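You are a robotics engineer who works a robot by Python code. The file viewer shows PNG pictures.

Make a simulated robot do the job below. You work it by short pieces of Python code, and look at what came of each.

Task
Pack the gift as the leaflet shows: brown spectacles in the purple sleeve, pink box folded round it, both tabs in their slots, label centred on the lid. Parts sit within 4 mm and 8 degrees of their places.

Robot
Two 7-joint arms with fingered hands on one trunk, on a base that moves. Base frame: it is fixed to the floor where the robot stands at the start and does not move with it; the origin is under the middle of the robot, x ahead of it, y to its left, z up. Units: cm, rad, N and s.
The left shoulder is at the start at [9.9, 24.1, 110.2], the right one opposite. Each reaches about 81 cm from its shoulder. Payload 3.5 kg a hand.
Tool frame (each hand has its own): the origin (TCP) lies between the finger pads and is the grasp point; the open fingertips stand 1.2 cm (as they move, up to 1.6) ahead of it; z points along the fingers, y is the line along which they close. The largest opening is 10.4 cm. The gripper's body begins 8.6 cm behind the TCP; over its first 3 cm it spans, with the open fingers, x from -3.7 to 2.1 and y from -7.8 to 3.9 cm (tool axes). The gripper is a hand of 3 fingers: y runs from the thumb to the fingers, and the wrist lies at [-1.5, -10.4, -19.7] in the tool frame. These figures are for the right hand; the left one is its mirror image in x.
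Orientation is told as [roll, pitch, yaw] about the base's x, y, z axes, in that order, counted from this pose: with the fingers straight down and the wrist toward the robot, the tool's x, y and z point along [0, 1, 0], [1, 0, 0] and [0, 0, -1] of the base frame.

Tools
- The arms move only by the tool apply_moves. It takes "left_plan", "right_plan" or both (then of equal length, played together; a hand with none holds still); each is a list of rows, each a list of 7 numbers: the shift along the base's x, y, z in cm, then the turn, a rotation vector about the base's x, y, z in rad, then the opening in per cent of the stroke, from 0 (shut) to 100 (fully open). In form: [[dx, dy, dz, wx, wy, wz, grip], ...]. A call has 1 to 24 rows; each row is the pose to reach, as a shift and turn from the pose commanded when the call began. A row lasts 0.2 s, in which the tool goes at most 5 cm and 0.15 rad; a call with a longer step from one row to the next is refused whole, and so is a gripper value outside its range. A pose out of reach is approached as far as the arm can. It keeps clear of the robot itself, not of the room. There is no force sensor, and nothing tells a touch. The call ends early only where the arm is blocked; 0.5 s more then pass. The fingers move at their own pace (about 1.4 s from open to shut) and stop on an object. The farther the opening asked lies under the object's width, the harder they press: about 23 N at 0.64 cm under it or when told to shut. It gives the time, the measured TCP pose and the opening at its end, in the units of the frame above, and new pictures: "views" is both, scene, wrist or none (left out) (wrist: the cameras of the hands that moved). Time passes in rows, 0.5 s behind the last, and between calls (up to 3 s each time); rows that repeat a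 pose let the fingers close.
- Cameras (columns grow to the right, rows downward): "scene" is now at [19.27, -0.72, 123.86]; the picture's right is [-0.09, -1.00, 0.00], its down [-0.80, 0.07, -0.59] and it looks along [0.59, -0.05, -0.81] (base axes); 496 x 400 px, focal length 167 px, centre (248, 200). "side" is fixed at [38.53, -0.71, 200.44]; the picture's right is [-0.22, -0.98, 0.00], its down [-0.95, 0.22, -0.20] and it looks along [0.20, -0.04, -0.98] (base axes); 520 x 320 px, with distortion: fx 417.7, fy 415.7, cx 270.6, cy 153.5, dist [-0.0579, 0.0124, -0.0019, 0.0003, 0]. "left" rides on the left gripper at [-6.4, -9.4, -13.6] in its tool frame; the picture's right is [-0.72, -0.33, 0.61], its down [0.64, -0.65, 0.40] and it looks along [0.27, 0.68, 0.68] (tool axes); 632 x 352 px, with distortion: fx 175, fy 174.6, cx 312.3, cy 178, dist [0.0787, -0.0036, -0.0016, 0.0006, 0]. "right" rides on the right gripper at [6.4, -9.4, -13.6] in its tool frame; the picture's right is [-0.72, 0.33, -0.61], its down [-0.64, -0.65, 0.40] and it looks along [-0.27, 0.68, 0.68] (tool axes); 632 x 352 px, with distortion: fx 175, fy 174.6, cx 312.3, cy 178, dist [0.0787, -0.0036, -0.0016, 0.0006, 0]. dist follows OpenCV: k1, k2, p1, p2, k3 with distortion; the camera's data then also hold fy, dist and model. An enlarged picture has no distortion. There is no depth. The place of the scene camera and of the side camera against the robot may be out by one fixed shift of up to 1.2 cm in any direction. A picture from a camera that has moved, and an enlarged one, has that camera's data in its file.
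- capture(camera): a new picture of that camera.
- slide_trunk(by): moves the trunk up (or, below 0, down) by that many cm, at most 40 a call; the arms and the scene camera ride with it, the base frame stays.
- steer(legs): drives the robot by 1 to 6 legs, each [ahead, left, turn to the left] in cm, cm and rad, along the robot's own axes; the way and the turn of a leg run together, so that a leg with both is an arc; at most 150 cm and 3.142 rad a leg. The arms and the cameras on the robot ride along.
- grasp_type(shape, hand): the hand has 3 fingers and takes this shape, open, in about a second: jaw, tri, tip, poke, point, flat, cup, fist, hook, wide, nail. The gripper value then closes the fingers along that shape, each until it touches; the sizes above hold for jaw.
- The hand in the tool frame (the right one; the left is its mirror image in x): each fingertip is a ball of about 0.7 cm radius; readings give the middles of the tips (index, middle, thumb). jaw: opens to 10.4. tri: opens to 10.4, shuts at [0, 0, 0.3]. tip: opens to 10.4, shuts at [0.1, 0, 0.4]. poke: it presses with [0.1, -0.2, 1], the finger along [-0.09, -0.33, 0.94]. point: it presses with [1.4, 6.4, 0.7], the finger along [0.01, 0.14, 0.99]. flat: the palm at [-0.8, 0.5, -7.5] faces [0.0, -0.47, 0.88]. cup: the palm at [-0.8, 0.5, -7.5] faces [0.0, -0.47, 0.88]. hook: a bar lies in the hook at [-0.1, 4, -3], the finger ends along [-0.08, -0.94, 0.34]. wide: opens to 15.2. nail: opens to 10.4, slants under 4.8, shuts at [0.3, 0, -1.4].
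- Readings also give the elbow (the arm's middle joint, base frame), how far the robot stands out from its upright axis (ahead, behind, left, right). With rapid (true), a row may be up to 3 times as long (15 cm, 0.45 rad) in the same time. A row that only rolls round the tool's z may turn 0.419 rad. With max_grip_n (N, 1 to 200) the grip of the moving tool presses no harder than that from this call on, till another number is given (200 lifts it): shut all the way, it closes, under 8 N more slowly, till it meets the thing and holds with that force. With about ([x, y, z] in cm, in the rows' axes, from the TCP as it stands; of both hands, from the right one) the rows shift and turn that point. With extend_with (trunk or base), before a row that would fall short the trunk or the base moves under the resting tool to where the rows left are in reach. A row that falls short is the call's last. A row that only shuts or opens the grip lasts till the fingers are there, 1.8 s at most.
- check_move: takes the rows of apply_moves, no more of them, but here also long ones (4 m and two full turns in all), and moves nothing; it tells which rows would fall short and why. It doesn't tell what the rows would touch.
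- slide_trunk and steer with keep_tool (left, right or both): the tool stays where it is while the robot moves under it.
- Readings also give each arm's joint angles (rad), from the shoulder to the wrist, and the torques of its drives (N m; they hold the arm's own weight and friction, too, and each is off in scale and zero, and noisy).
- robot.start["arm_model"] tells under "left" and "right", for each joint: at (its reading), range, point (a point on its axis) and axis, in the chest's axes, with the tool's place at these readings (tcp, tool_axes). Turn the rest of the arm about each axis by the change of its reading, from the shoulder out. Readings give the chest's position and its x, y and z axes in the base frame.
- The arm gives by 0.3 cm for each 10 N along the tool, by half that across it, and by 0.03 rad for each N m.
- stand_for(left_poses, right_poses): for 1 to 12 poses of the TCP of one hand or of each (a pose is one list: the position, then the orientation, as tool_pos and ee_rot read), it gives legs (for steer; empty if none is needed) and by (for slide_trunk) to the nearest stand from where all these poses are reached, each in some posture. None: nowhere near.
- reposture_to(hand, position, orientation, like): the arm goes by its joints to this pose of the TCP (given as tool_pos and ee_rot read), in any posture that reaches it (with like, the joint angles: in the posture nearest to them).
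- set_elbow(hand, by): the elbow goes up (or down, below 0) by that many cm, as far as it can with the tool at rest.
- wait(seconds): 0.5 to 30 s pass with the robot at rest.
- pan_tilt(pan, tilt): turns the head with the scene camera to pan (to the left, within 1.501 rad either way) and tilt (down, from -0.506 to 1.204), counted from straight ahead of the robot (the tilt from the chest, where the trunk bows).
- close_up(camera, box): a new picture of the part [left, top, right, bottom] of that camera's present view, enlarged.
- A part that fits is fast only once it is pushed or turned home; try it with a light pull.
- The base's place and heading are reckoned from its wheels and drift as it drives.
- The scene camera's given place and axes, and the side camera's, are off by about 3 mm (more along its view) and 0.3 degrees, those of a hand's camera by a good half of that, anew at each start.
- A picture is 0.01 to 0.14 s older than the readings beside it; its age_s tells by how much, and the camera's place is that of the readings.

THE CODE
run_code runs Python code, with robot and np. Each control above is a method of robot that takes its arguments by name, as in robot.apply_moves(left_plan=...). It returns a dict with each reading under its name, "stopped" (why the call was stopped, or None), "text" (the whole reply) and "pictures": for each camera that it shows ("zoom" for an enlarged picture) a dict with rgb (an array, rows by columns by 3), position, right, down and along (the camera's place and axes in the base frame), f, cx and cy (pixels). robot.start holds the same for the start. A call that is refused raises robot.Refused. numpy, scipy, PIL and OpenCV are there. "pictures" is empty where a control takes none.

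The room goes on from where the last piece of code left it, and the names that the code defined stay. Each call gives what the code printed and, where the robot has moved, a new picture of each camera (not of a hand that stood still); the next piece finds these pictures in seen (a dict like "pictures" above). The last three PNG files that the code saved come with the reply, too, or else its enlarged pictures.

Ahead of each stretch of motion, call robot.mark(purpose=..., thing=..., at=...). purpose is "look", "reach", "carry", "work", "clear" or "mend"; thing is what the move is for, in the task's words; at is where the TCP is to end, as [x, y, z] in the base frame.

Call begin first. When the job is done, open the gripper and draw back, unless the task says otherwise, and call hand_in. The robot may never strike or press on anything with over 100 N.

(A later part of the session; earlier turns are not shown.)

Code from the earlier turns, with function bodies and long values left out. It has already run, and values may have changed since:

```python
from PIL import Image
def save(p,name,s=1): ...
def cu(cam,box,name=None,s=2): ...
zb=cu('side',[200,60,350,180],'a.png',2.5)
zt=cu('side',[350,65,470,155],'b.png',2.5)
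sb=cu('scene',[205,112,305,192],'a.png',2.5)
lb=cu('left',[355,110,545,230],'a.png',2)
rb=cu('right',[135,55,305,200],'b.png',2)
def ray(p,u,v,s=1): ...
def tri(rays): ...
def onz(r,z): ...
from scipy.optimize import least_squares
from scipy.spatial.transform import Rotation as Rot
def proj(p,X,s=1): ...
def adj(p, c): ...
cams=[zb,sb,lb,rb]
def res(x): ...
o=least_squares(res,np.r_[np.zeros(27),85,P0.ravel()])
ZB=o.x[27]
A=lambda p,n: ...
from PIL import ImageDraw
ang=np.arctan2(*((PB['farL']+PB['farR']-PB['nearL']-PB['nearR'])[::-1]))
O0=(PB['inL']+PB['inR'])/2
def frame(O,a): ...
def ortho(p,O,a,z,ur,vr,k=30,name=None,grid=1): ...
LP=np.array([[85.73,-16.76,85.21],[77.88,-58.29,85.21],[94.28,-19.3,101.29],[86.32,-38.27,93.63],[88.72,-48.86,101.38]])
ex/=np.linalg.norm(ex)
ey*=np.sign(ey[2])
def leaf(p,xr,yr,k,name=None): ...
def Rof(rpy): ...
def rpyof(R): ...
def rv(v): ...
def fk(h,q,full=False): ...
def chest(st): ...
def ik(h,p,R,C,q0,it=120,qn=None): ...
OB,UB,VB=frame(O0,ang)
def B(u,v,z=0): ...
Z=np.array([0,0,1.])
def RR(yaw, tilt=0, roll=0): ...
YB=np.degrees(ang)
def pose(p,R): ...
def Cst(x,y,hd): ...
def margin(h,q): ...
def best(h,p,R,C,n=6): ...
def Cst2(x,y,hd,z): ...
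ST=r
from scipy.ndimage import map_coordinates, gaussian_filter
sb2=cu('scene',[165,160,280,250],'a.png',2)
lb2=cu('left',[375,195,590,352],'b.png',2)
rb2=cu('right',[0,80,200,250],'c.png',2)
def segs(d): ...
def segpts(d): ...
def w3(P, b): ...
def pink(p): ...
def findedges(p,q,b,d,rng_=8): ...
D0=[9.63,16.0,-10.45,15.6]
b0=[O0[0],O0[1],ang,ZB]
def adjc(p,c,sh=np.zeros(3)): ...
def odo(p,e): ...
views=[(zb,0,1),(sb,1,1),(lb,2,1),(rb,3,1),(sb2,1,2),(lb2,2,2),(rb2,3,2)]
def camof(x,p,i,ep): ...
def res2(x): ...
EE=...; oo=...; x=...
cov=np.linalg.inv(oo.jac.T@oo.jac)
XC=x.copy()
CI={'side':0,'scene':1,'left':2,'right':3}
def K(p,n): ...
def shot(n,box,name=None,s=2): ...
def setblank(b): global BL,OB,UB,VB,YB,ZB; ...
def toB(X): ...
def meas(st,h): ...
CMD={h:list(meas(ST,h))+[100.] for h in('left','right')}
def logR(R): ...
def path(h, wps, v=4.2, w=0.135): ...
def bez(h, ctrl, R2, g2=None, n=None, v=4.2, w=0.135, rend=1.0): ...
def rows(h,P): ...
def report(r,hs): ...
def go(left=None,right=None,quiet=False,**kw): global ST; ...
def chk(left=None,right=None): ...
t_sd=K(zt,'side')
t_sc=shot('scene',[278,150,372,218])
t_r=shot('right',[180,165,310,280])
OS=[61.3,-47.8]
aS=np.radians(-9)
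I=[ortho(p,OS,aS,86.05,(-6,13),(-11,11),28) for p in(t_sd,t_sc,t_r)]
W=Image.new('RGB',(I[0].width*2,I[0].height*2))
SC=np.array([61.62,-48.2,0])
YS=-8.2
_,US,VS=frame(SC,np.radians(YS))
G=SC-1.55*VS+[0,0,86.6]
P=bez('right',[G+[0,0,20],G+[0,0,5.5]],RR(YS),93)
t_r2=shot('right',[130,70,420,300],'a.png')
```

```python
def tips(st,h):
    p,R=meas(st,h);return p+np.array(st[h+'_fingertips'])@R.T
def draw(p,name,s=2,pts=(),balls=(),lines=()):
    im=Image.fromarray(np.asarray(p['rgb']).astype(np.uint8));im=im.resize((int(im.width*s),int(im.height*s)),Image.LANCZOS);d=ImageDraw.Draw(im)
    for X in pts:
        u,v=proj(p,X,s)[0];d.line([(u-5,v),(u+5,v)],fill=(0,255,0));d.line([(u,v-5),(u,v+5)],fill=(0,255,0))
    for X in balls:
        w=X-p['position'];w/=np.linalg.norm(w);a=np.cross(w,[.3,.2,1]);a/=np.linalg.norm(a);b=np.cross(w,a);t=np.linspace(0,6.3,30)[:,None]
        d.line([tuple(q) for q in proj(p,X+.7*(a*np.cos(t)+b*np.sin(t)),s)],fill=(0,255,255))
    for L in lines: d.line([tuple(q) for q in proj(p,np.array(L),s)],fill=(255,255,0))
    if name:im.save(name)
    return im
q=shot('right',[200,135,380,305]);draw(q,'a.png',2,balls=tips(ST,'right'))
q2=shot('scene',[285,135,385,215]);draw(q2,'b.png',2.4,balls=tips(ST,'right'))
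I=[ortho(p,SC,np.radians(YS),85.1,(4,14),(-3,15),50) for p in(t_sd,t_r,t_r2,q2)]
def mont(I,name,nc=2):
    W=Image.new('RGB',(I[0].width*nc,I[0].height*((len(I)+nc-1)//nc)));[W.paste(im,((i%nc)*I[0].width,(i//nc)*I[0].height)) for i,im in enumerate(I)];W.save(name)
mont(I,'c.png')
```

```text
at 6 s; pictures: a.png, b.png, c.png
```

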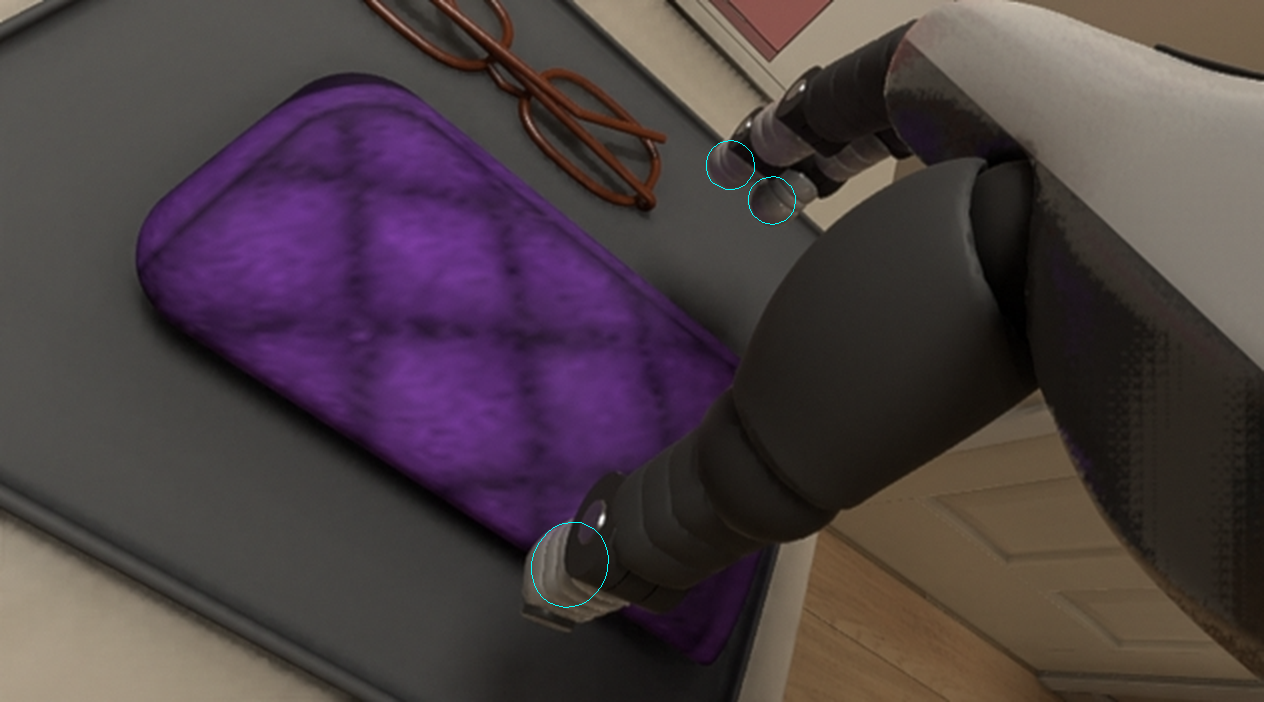

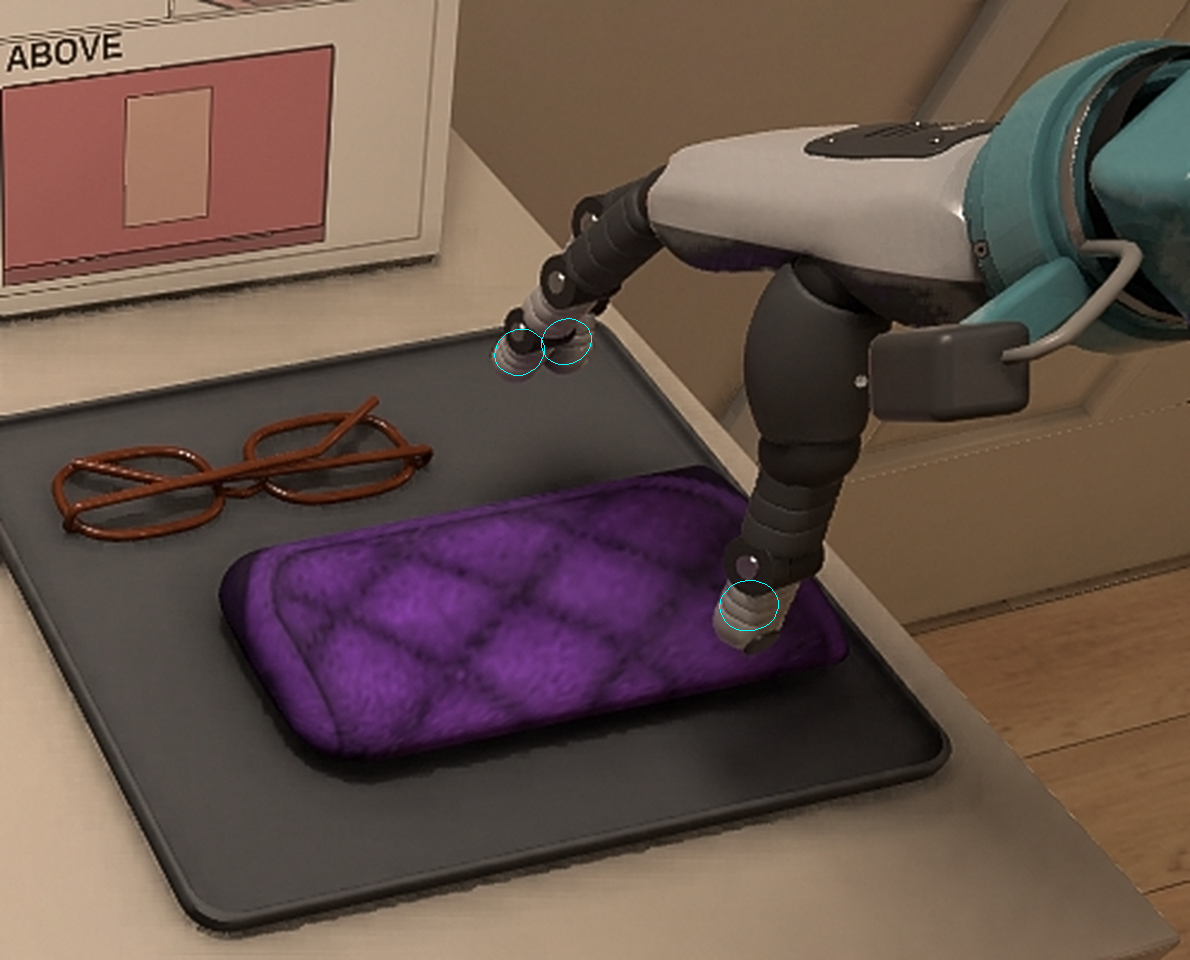

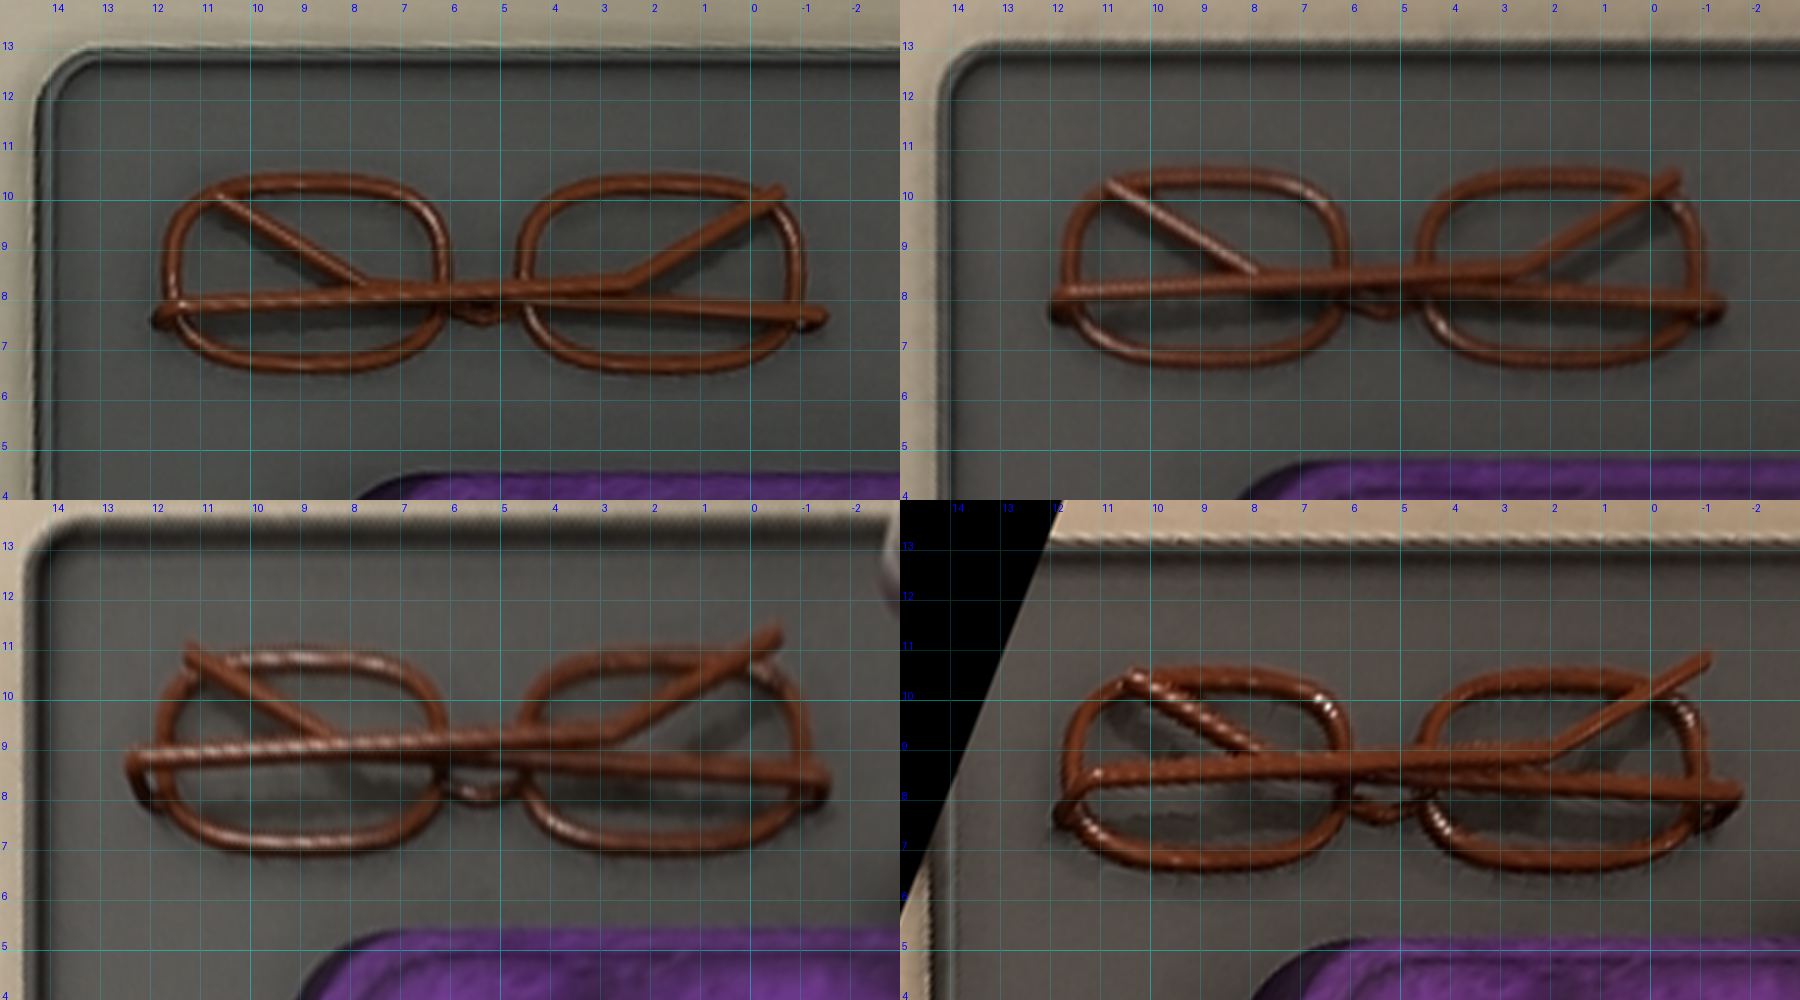

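```python
CMD['right'][0]=CMD['right'][0]+np.array([.15,-.05,.06])
G[2]=86.85
r=go(right=path('right',[(G+[0,0,2],None,None),(G,None,None)]),quiet=True)
r=go(right=path('right',[(None,None,55)]),max_grip_n=10)
q=shot('right',[130,70,420,300]);draw(q,'a.png',2,balls=tips(ST,'right'));t_r3=q
q2=shot('scene',[285,145,385,215]);draw(q2,'b.png',2.4,balls=tips(ST,'right'))
q3=shot('right',[330,0,500,110],'c.png')
```

```text
t 7.7 stopped None
right tcp [ 61.39 -49.57  86.86] inB [ 11.83 -39.61   2.05] err [-0.01  0.16  0.01] roterr [0.13 0.1  0.06] w 7.84 
  tips [[0.59, 4.7, 0.39], [-1.11, 4.78, 0.44], [0.05, -4.71, 0.24]] 
  q [1.007, 1.197, -1.117, 1.787, 0.967, -0.841, 0.552] tau [9.06, 5.82, 5.89, 1.22, -0.17, 0.66, 0.03] elbow [23.55, -54.36, 111.65]
at 8 s; pictures: scene, right, side, a.png, b.png, c.png
```

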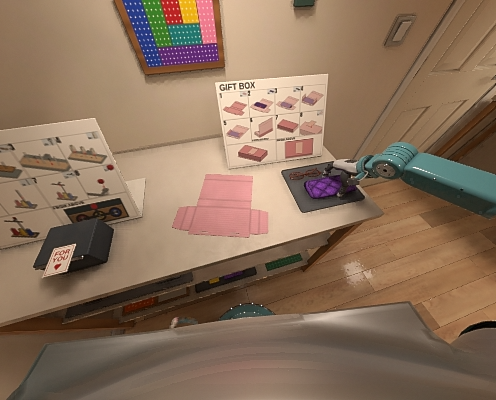

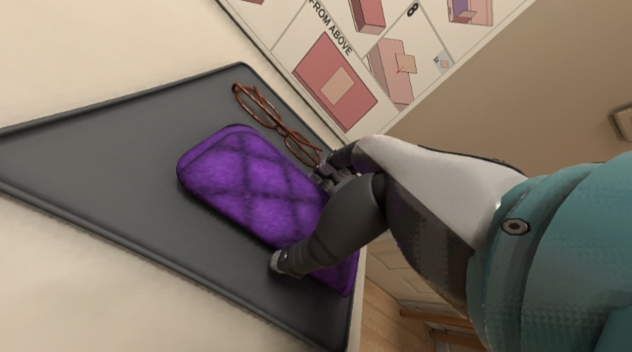

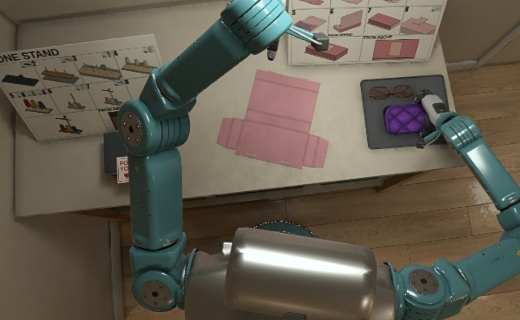

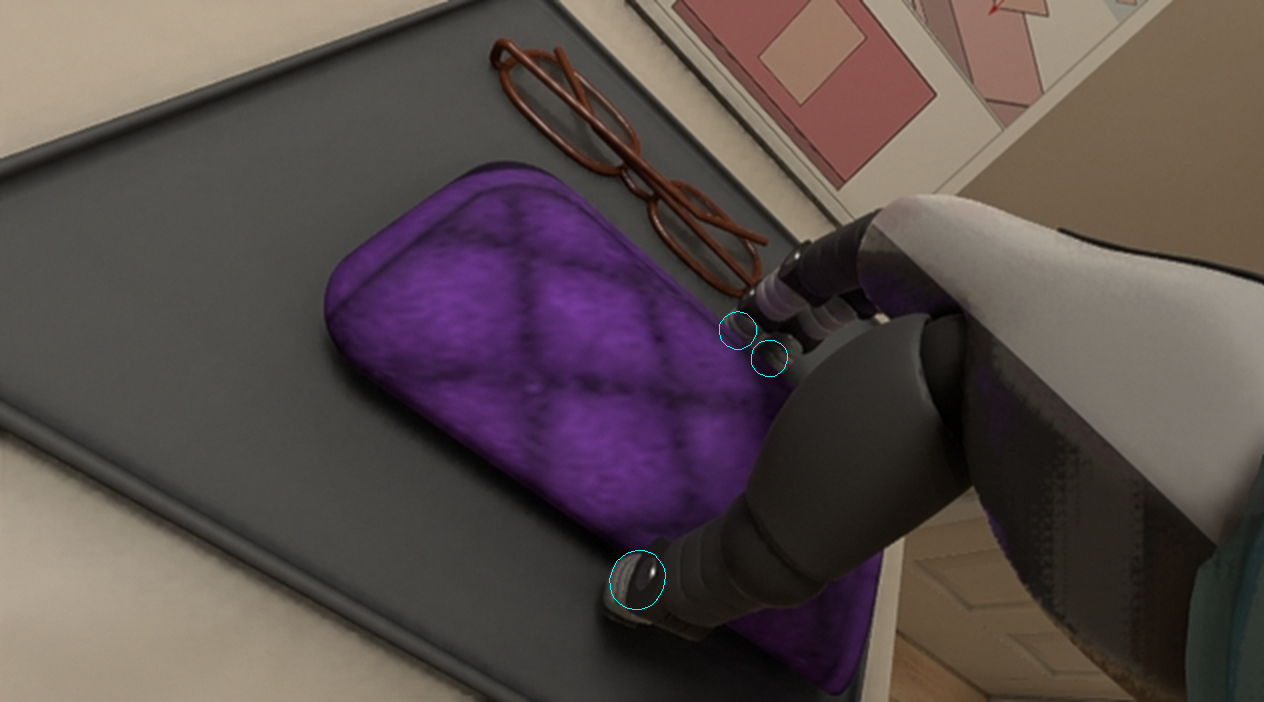

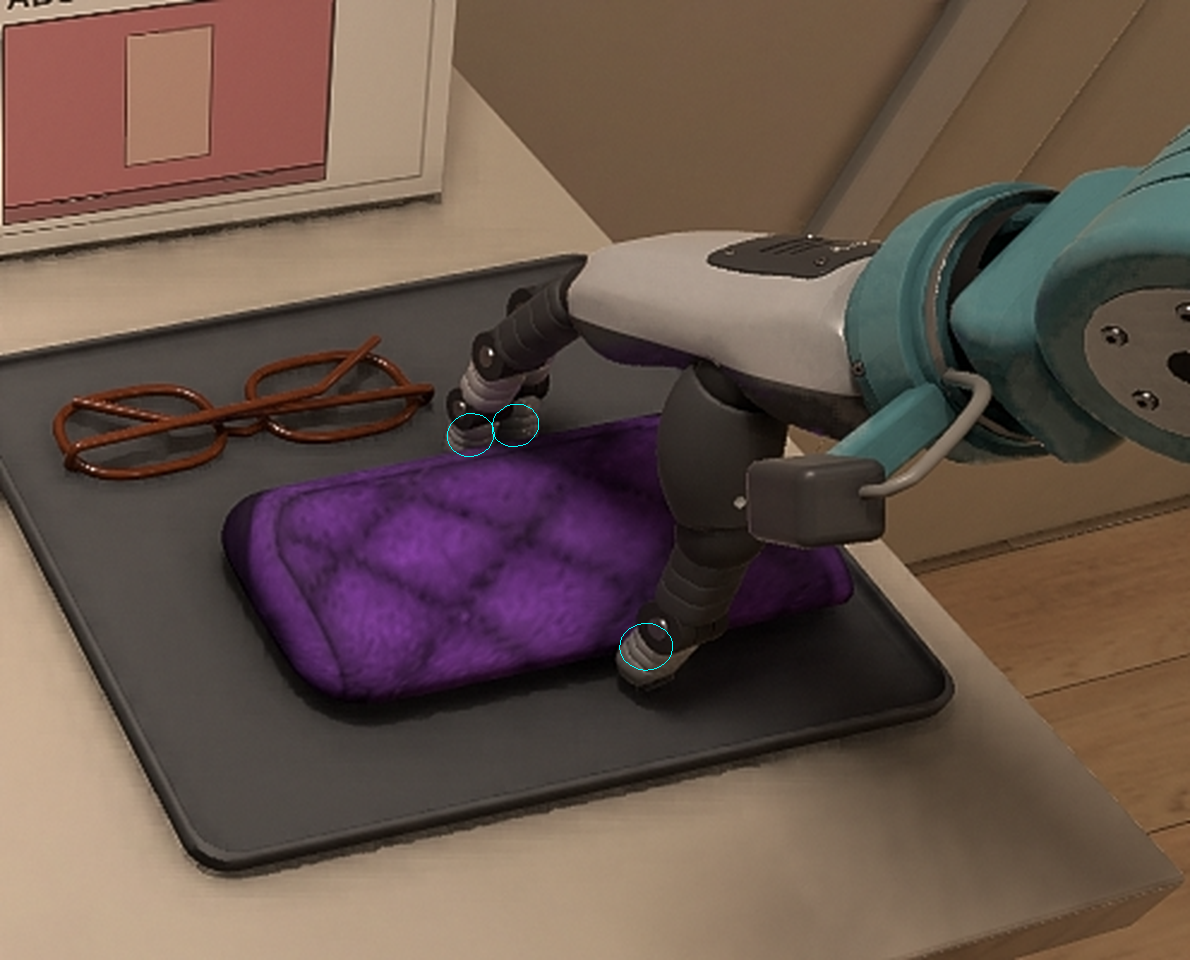

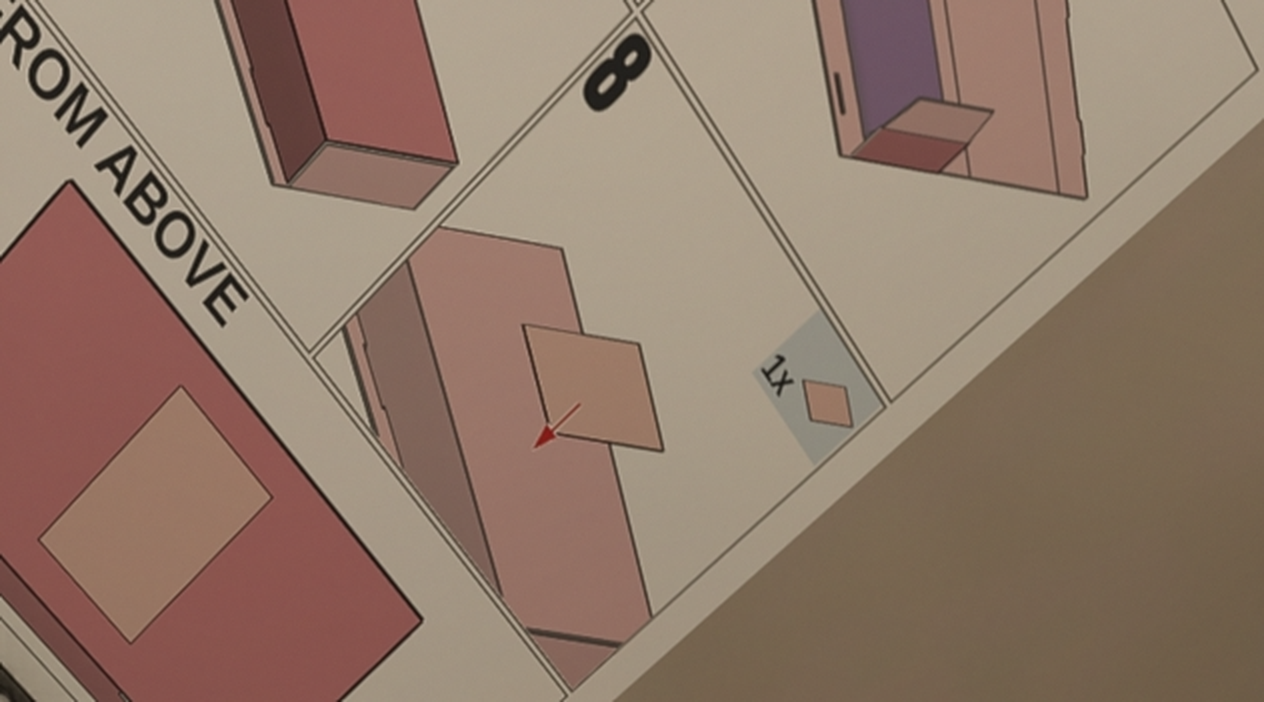

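```python
CMD['right'][0]=CMD['right'][0]+np.array([0,.1,0])
Pp=B(-4.7,-1.4);Pp[2]=88.8
robot.mark(purpose='carry',thing='purple sleeve',at=[Pp[0],Pp[1],86.7])
p0=CMD['right'][0]
P=bez('right',[p0+[0,0,9],Pp+[0,0,7],Pp],RR(YB),None,v=3.6)
r=go(right=P)
q=shot('right',[100,40,440,320],'a.png');rb3=q
sb3=shot('scene',[165,160,290,250],'b.png',2.4);lb3=shot('left',[375,195,590,352],'c.png',2)
```

```text
t 10.9 stopped None
right tcp [62.94 -7.98 88.79] inB [-4.84 -1.47  3.98] err [-0.16 -0.   -0.01] roterr [-0.02 -0.31  0.02] w 7.8 
  tips [[0.59, 4.7, 0.39], [-1.11, 4.78, 0.44], [0.05, -4.71, 0.24]] 
  q [1.218, 0.072, -1.499, 1.862, 0.456, -1.894, 1.73] tau [10.25, -3.57, 5.08, 1.77, -0.6, -0.07, 0.02] elbow [46.97, -32.25, 105.42]
at 11 s; pictures: scene, right, side, a.png, b.png, c.png
```

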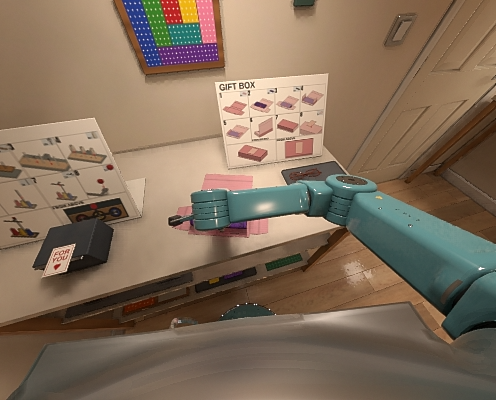

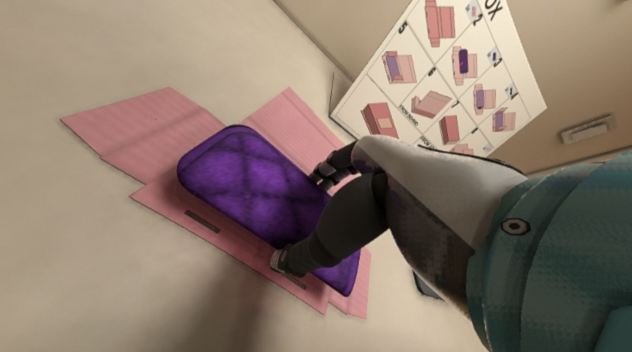

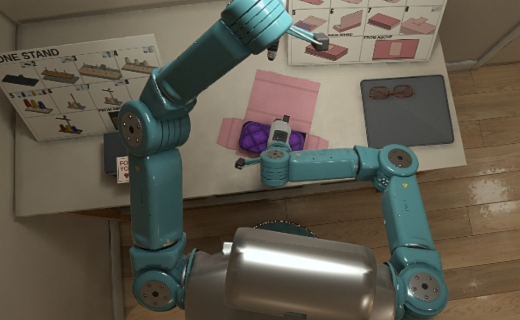

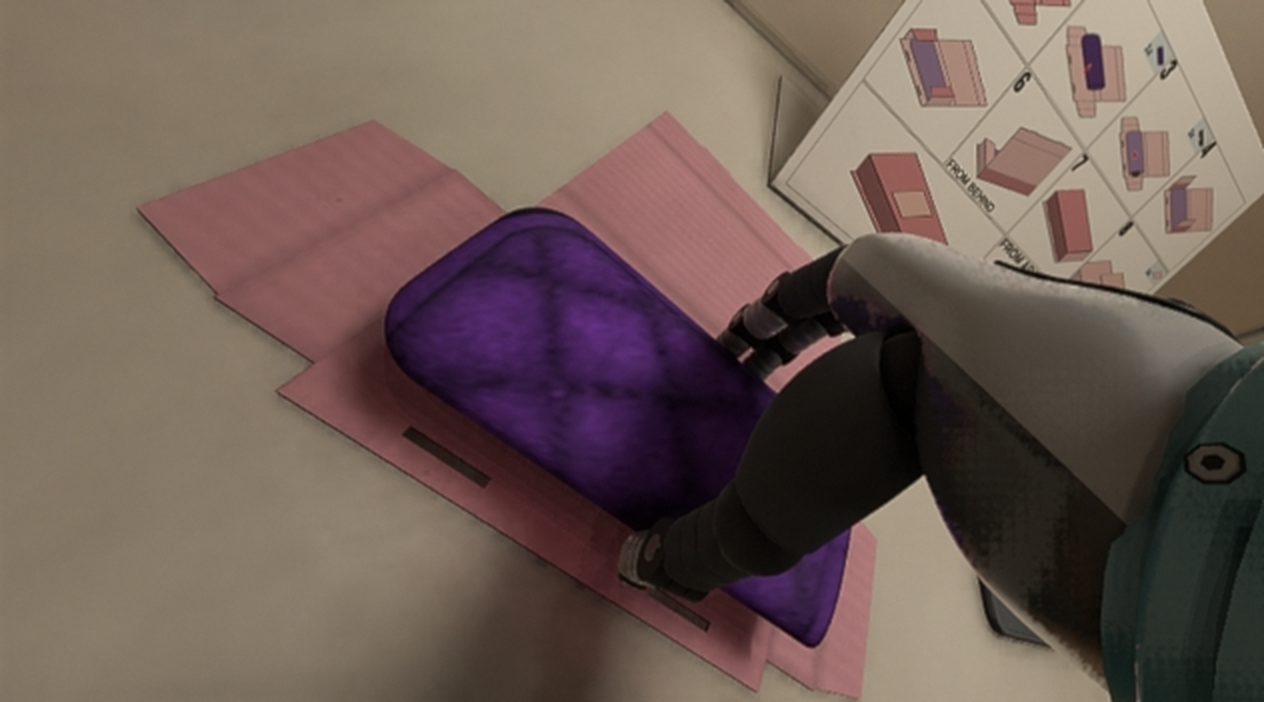

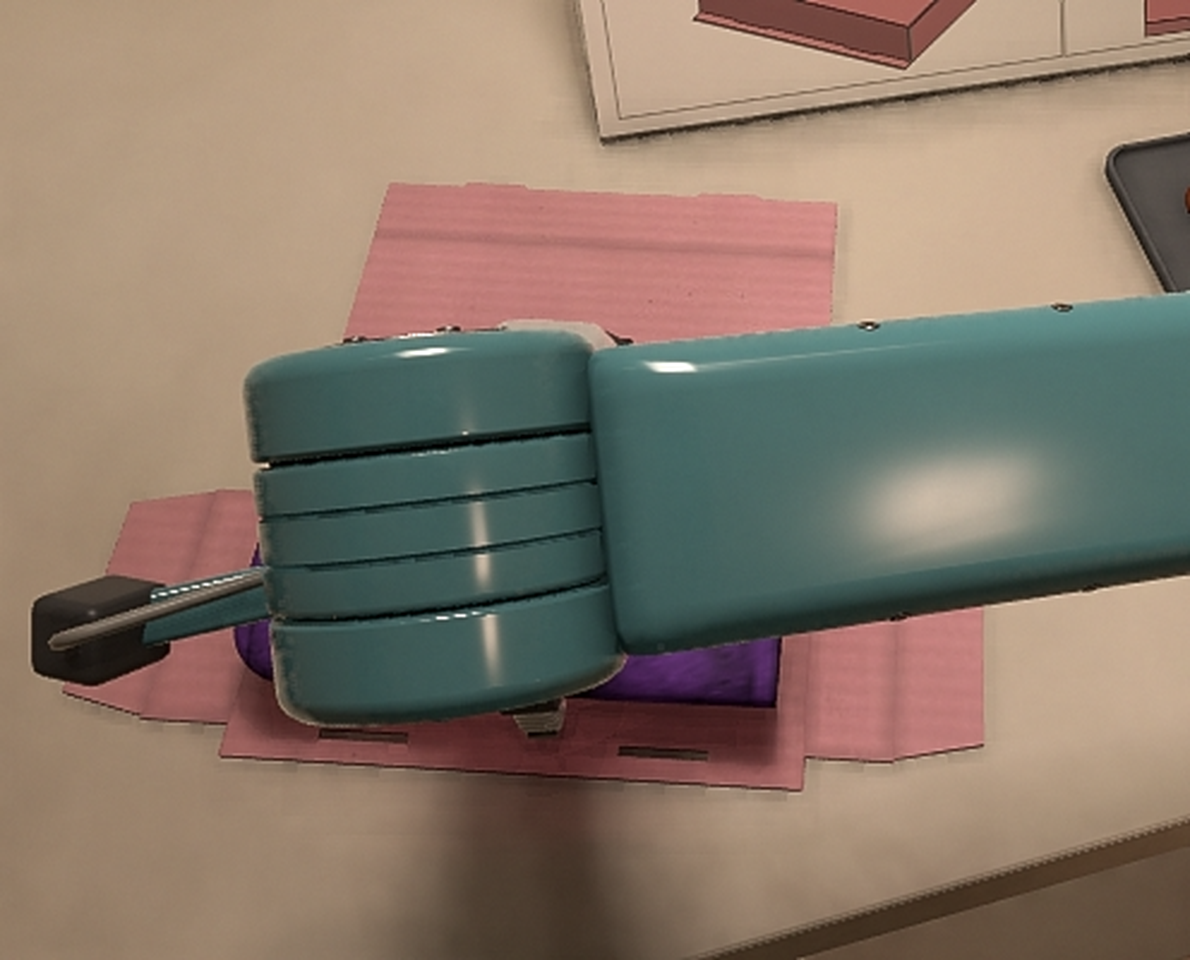

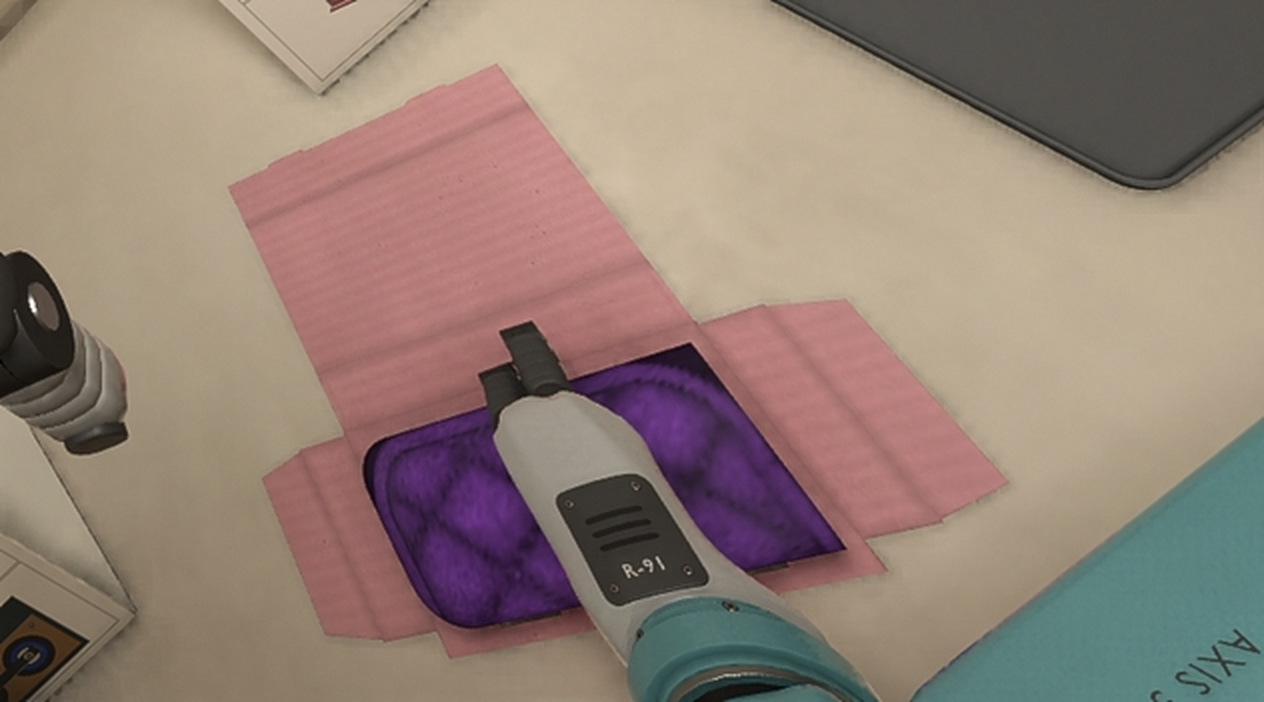

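```python
def findedges(p,q,b,d,rng_=8):
    P,T=segpts(d);uv=proj(q,w3(P,b));t=proj(q,w3(P+.1*T,b))-uv;t/=np.linalg.norm(t,axis=1)[:,None];n=np.c_[-t[:,1],t[:,0]]
    im=np.asarray(p['rgb']).astype(float);G=pink(p);out=[];H,W=G.shape;ss=np.arange(-rng_,rng_+.01,.25)
    for i in range(len(P)):
        xy=uv[i]+ss[:,None]*n[i]
        if xy.min()<5 or xy[:,0].max()>W-5 or xy[:,1].max()>H-5:continue
        pr=np.mean([map_coordinates(G,[xy[:,1]-.5+k*t[i,1],xy[:,0]-.5+k*t[i,0]],order=1) for k in (-2,-1,0,1,2)],0)
        g=np.abs(gaussian_filter(pr,2,order=1));j=g.argmax()
        if g[j]<.9 or j<4 or j>len(ss)-5:continue
        w=g[j-4:j+5]**2;e=uv[i]+n[i]*(ss[j-4:j+5]@w/w.sum())
        cs=[im[int(e[1]+k*n[i,1]),int(e[0]+k*n[i,0])]+1 for k in(-4,4)];cs.sort(key=lambda c:c[0]/c[1])
        if not(1.0<cs[0][0]/cs[0][1]<1.25 and cs[0][2]/cs[0][1]<.93 and cs[1][0]/cs[1][1]>1.3 and cs[1][2]/cs[1][1]<1.1):continue
        out.append((i,*e,*n[i]))
    return np.array(out)
rb3r=cu('right',[40,60,400,330])
views=[(zb,0,1),(sb,1,1),(lb,2,1),(rb,3,1),(sb2,1,2),(lb2,2,2),(rb2,3,2),(rb3r,3,2)]
x=XC.copy()
for rg in (14,6,3):
    EE=[findedges(p,camof(x,p,i,ep),x[30:34],D0,rg) for p,i,ep in views]
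    oo=least_squares(res2,x,loss='soft_l1');x=oo.x
    print([len(e) for e in EE],oo.cost,'shift',x[:3],'odo',x[27:30]*[1,1,57.3],'blank',x[30:34]*[1,1,57.3,1],x[34:38],x[38:41])
print(x[3:27].reshape(4,6)*[1,1,1,57,57,57]);cov=np.linalg.inv(oo.jac.T@oo.jac);print(np.sqrt(np.diag(cov))[30:34])
XC=x.copy();setblank(XC[30:34])
lb3=shot('left',[375,195,590,352]);sd3=shot('side',[205,95,345,180])
mont([ortho(p,OB,BL[2],88.55,(-11,2),(-11,11),40) for p in (lb3,sd3)],'a.png');print(toB(meas(ST,'right')[0]))
```

```text
[102, 99, 103, 104, 102, 106, 79, 78] 155.8232054389622 shift [-0.81  0.06  0.68] odo [-0.2   0.32  0.25] blank [ 67.99  -8.91 -25.76  85.22] [  9.6   16.01 -10.46  15.56] [0.05 0.18 0.01]
[104, 106, 106, 106, 106, 106, 80, 76] 17.36136285168027 shift [-0.82  0.08  0.67] odo [-0.19  0.31  0.23] blank [ 67.98  -8.92 -25.79  85.26] [  9.59  16.01 -10.46  15.55] [0.05 0.17 0.01]
[104, 106, 106, 106, 106, 106, 80, 76] 15.823491305754395 shift [-0.83  0.09  0.68] odo [-0.19  0.31  0.23] blank [ 67.98  -8.92 -25.79  85.26] [  9.6   16.01 -10.46  15.55] [0.05 0.17 0.01]
[[-0.01  0.02  0.11 -0.09 -0.01  0.11]
 [ 0.   -0.03 -0.22  0.18  0.08  0.22]
 [ 0.12  0.05  0.05  0.09 -0.03  0.13]
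 [ 0.1  -0.06 -0.03  0.09  0.19 -0.09]]
[0.11 0.12 0.   0.12]
[-4.95 -1.34  3.53]
at 11 s; pictures: a.png
```

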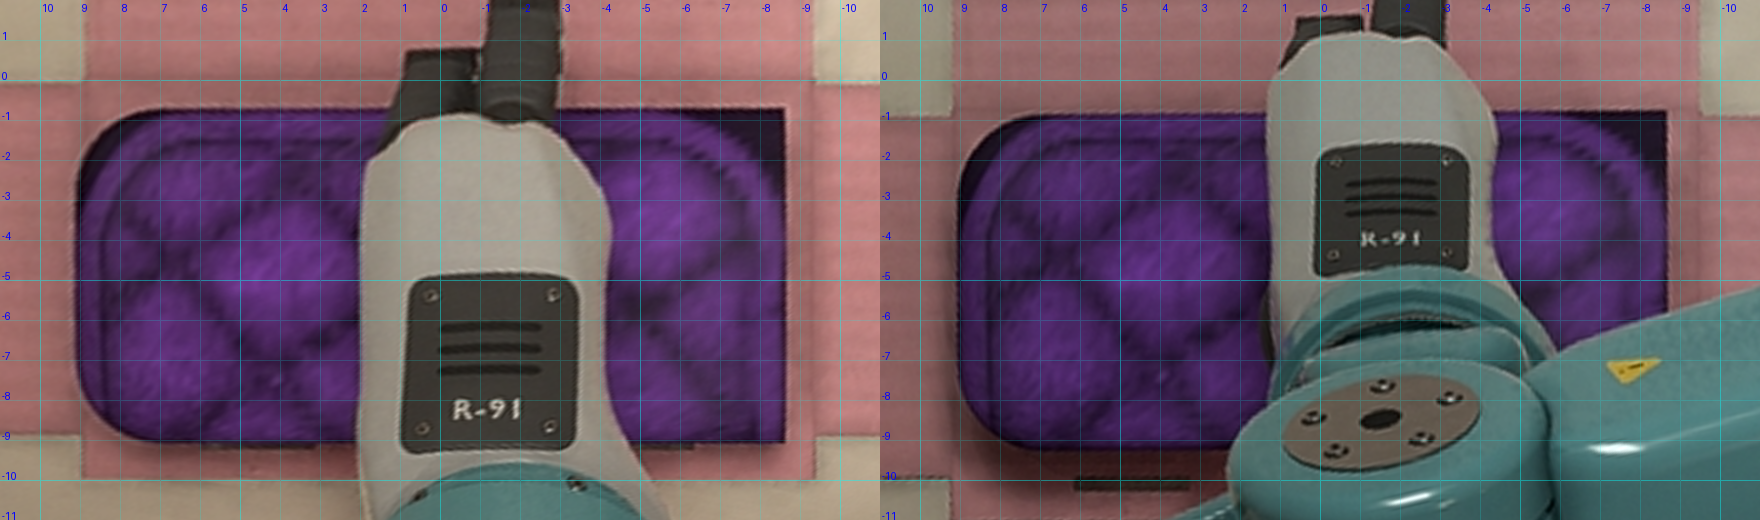

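```python
p=CMD['right'][0]+.26*UB-.25*VB;p[2]=86.74
r=go(right=path('right',[(p+[0,0,.7],None,None),(p,None,None)]))
robot.mark(purpose='clear',thing='purple sleeve',at=list(p+[0,0,6]))
r=go(right=path('right',[(None,None,92)]),quiet=True)
lb4=shot('left',[375,195,590,352]);sd4=shot('side',[205,95,345,180])
mont([ortho(p,OB,BL[2],86.5,(-11,2),(-11,11),40) for p in (lb4,sd4)],'a.png');report(r,['right'])
# spectacles, corrected frame
t4=shot('side',[355,70,435,120]);t5=shot('left',[480,120,590,200])
mont([ortho(p,SC,np.radians(YS),85.65,(5,12),(-3,14),50) for p in (t4,t5,K(cu('scene',[280,150,340,195]),'scene'))],'b.png')
```

```text
t 11.7 stopped None
right tcp [63.09 -8.28 86.75] inB [-4.68 -1.55  1.49] err [-0.14  0.03  0.01] roterr [ 0.06 -0.28 -0.09] w 7.91 
  tips [[0.59, 4.7, 0.39], [-1.08, 4.75, 0.42], [0.01, -4.67, 0.24]] 
  q [1.189, 0.082, -1.525, 1.833, 0.421, -1.847, 1.73] tau [9.65, -2.38, 4.21, 2.42, -0.4, 0.08, 0.07] elbow [46.27, -32.29, 104.26]
t 12.8 stopped None
right tcp [63.06 -8.28 86.71] inB [-4.71 -1.56  1.45] err [-0.17  0.03 -0.03] roterr [ 0.06 -0.28 -0.09] w 9.51 
  tips [[0.64, 5.56, 0.37], [-1.08, 5.49, 0.34], [0.1, -5.54, 0.33]] 
  q [1.189, 0.084, -1.527, 1.834, 0.421, -1.847, 1.73] tau [10.54, -3.41, 4.61, 2.14, -0.57, 0.0, 0.06] elbow [46.27, -32.29, 104.26]
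at 13 s; pictures: scene, right, side, a.png, b.png
```

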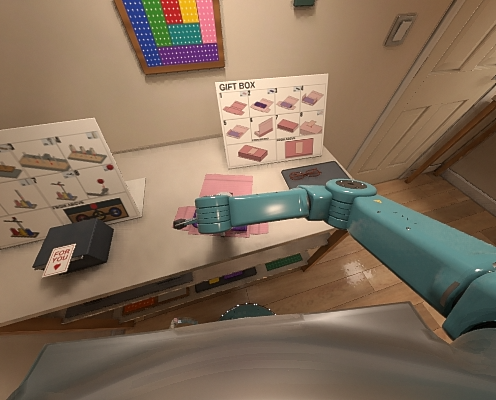

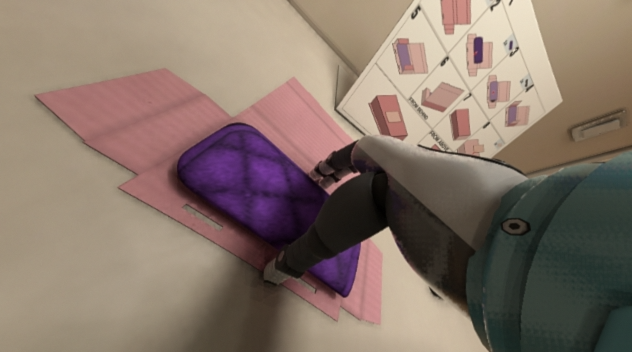

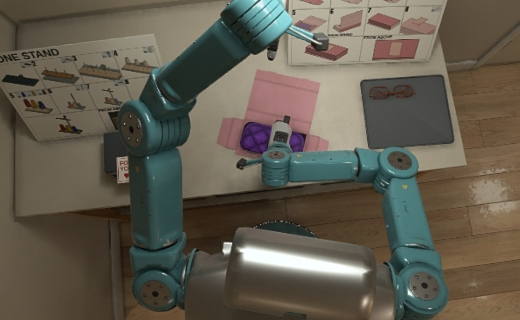

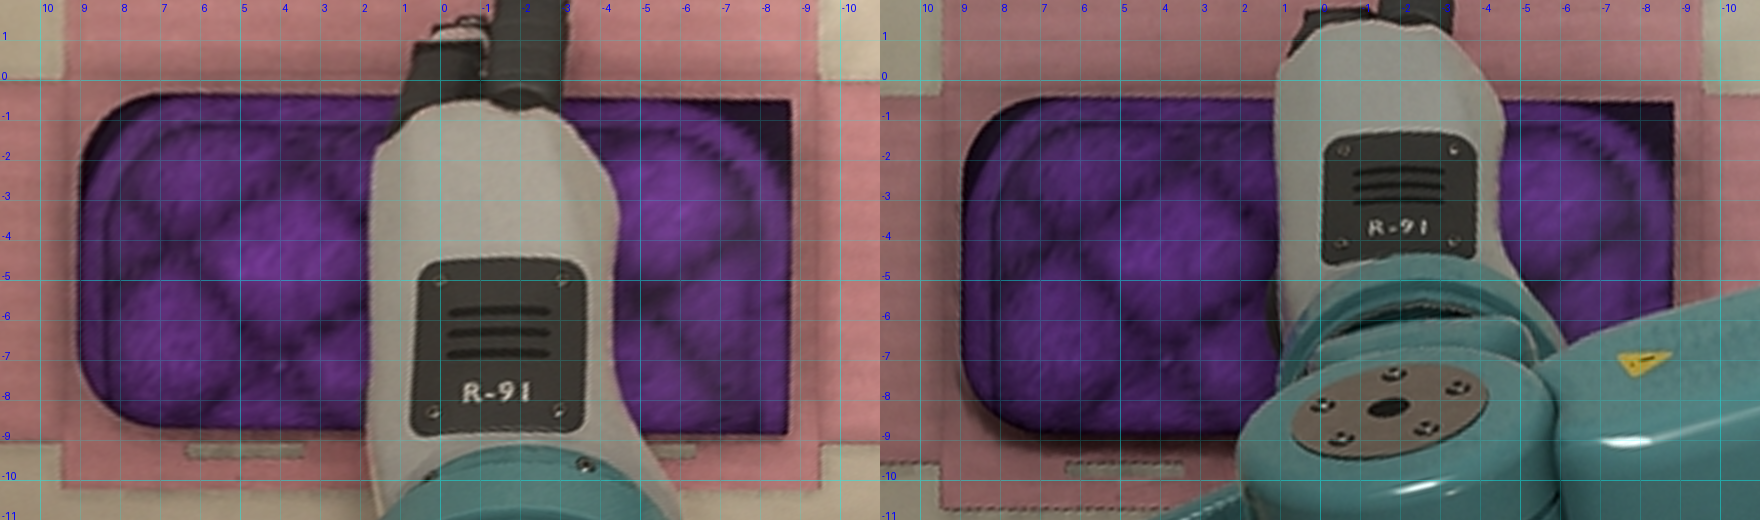

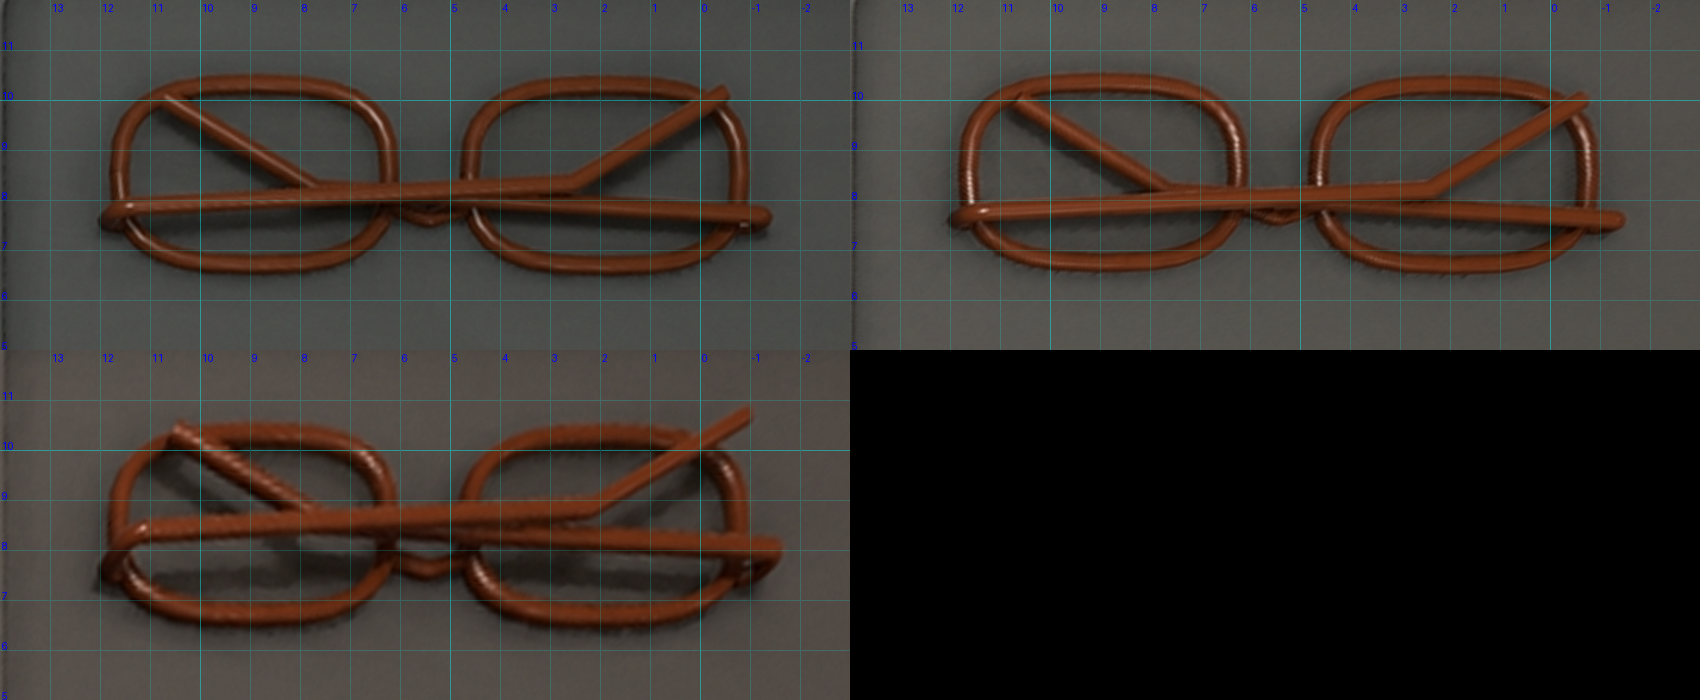

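```python
GS=SC+8.5*US+1.85*VS;GS[2]=86.0
robot.mark(purpose='reach',thing='brown spectacles',at=list(GS))
p0=CMD['right'][0];p1=GS+[0,0,8]
r=go(right=bez('right',[p0+[0,0,13],p1+[0,0,3]+8*VS,p1],RR(YS),100))
r=robot.grasp_type(shape='nail',hand='right');ST=r;print(r['right_fingertips'],r['right_gripper_width'])
c=K(robot.capture(camera='right')['pictures']['right'],'right')
def boxat(c,X,w,h=None):
    u,v=proj(c,X)[0];h=h or w*.6;return [float(u-w/2),float(v-h/2),float(u+w/2),float(v+h/2)]
print(proj(c,B(-4.7,-8.8,1.2)),proj(c,LP[0]+26*ex+21*ey))
save(c,'a.png',2)
```

```text
t 15.6 stopped None
right tcp [ 70.25 -47.58  94.09] inB [ 18.86 -33.82   8.83] err [-0.05  0.    0.09] roterr [-0.11  0.02 -0.28] w 9.83 
  tips [[0.59, 5.73, 0.27], [-1.11, 5.94, 0.43], [-0.03, -5.89, 0.19]] 
  q [1.414, 0.969, -1.328, 1.566, 1.096, -0.988, 0.527] tau [11.81, 1.8, 5.69, 1.05, -0.3, 0.53, 0.07] elbow [32.18, -52.53, 114.34]
[[0.11, 5.48, 0.28], [-0.9, -0.36, -4.22], [-0.1, -5.96, 0.29]] 9.51
[[20092.35  2477.94]] [[370.38  36.27]]
at 17 s; pictures: scene, right, side, a.png
```

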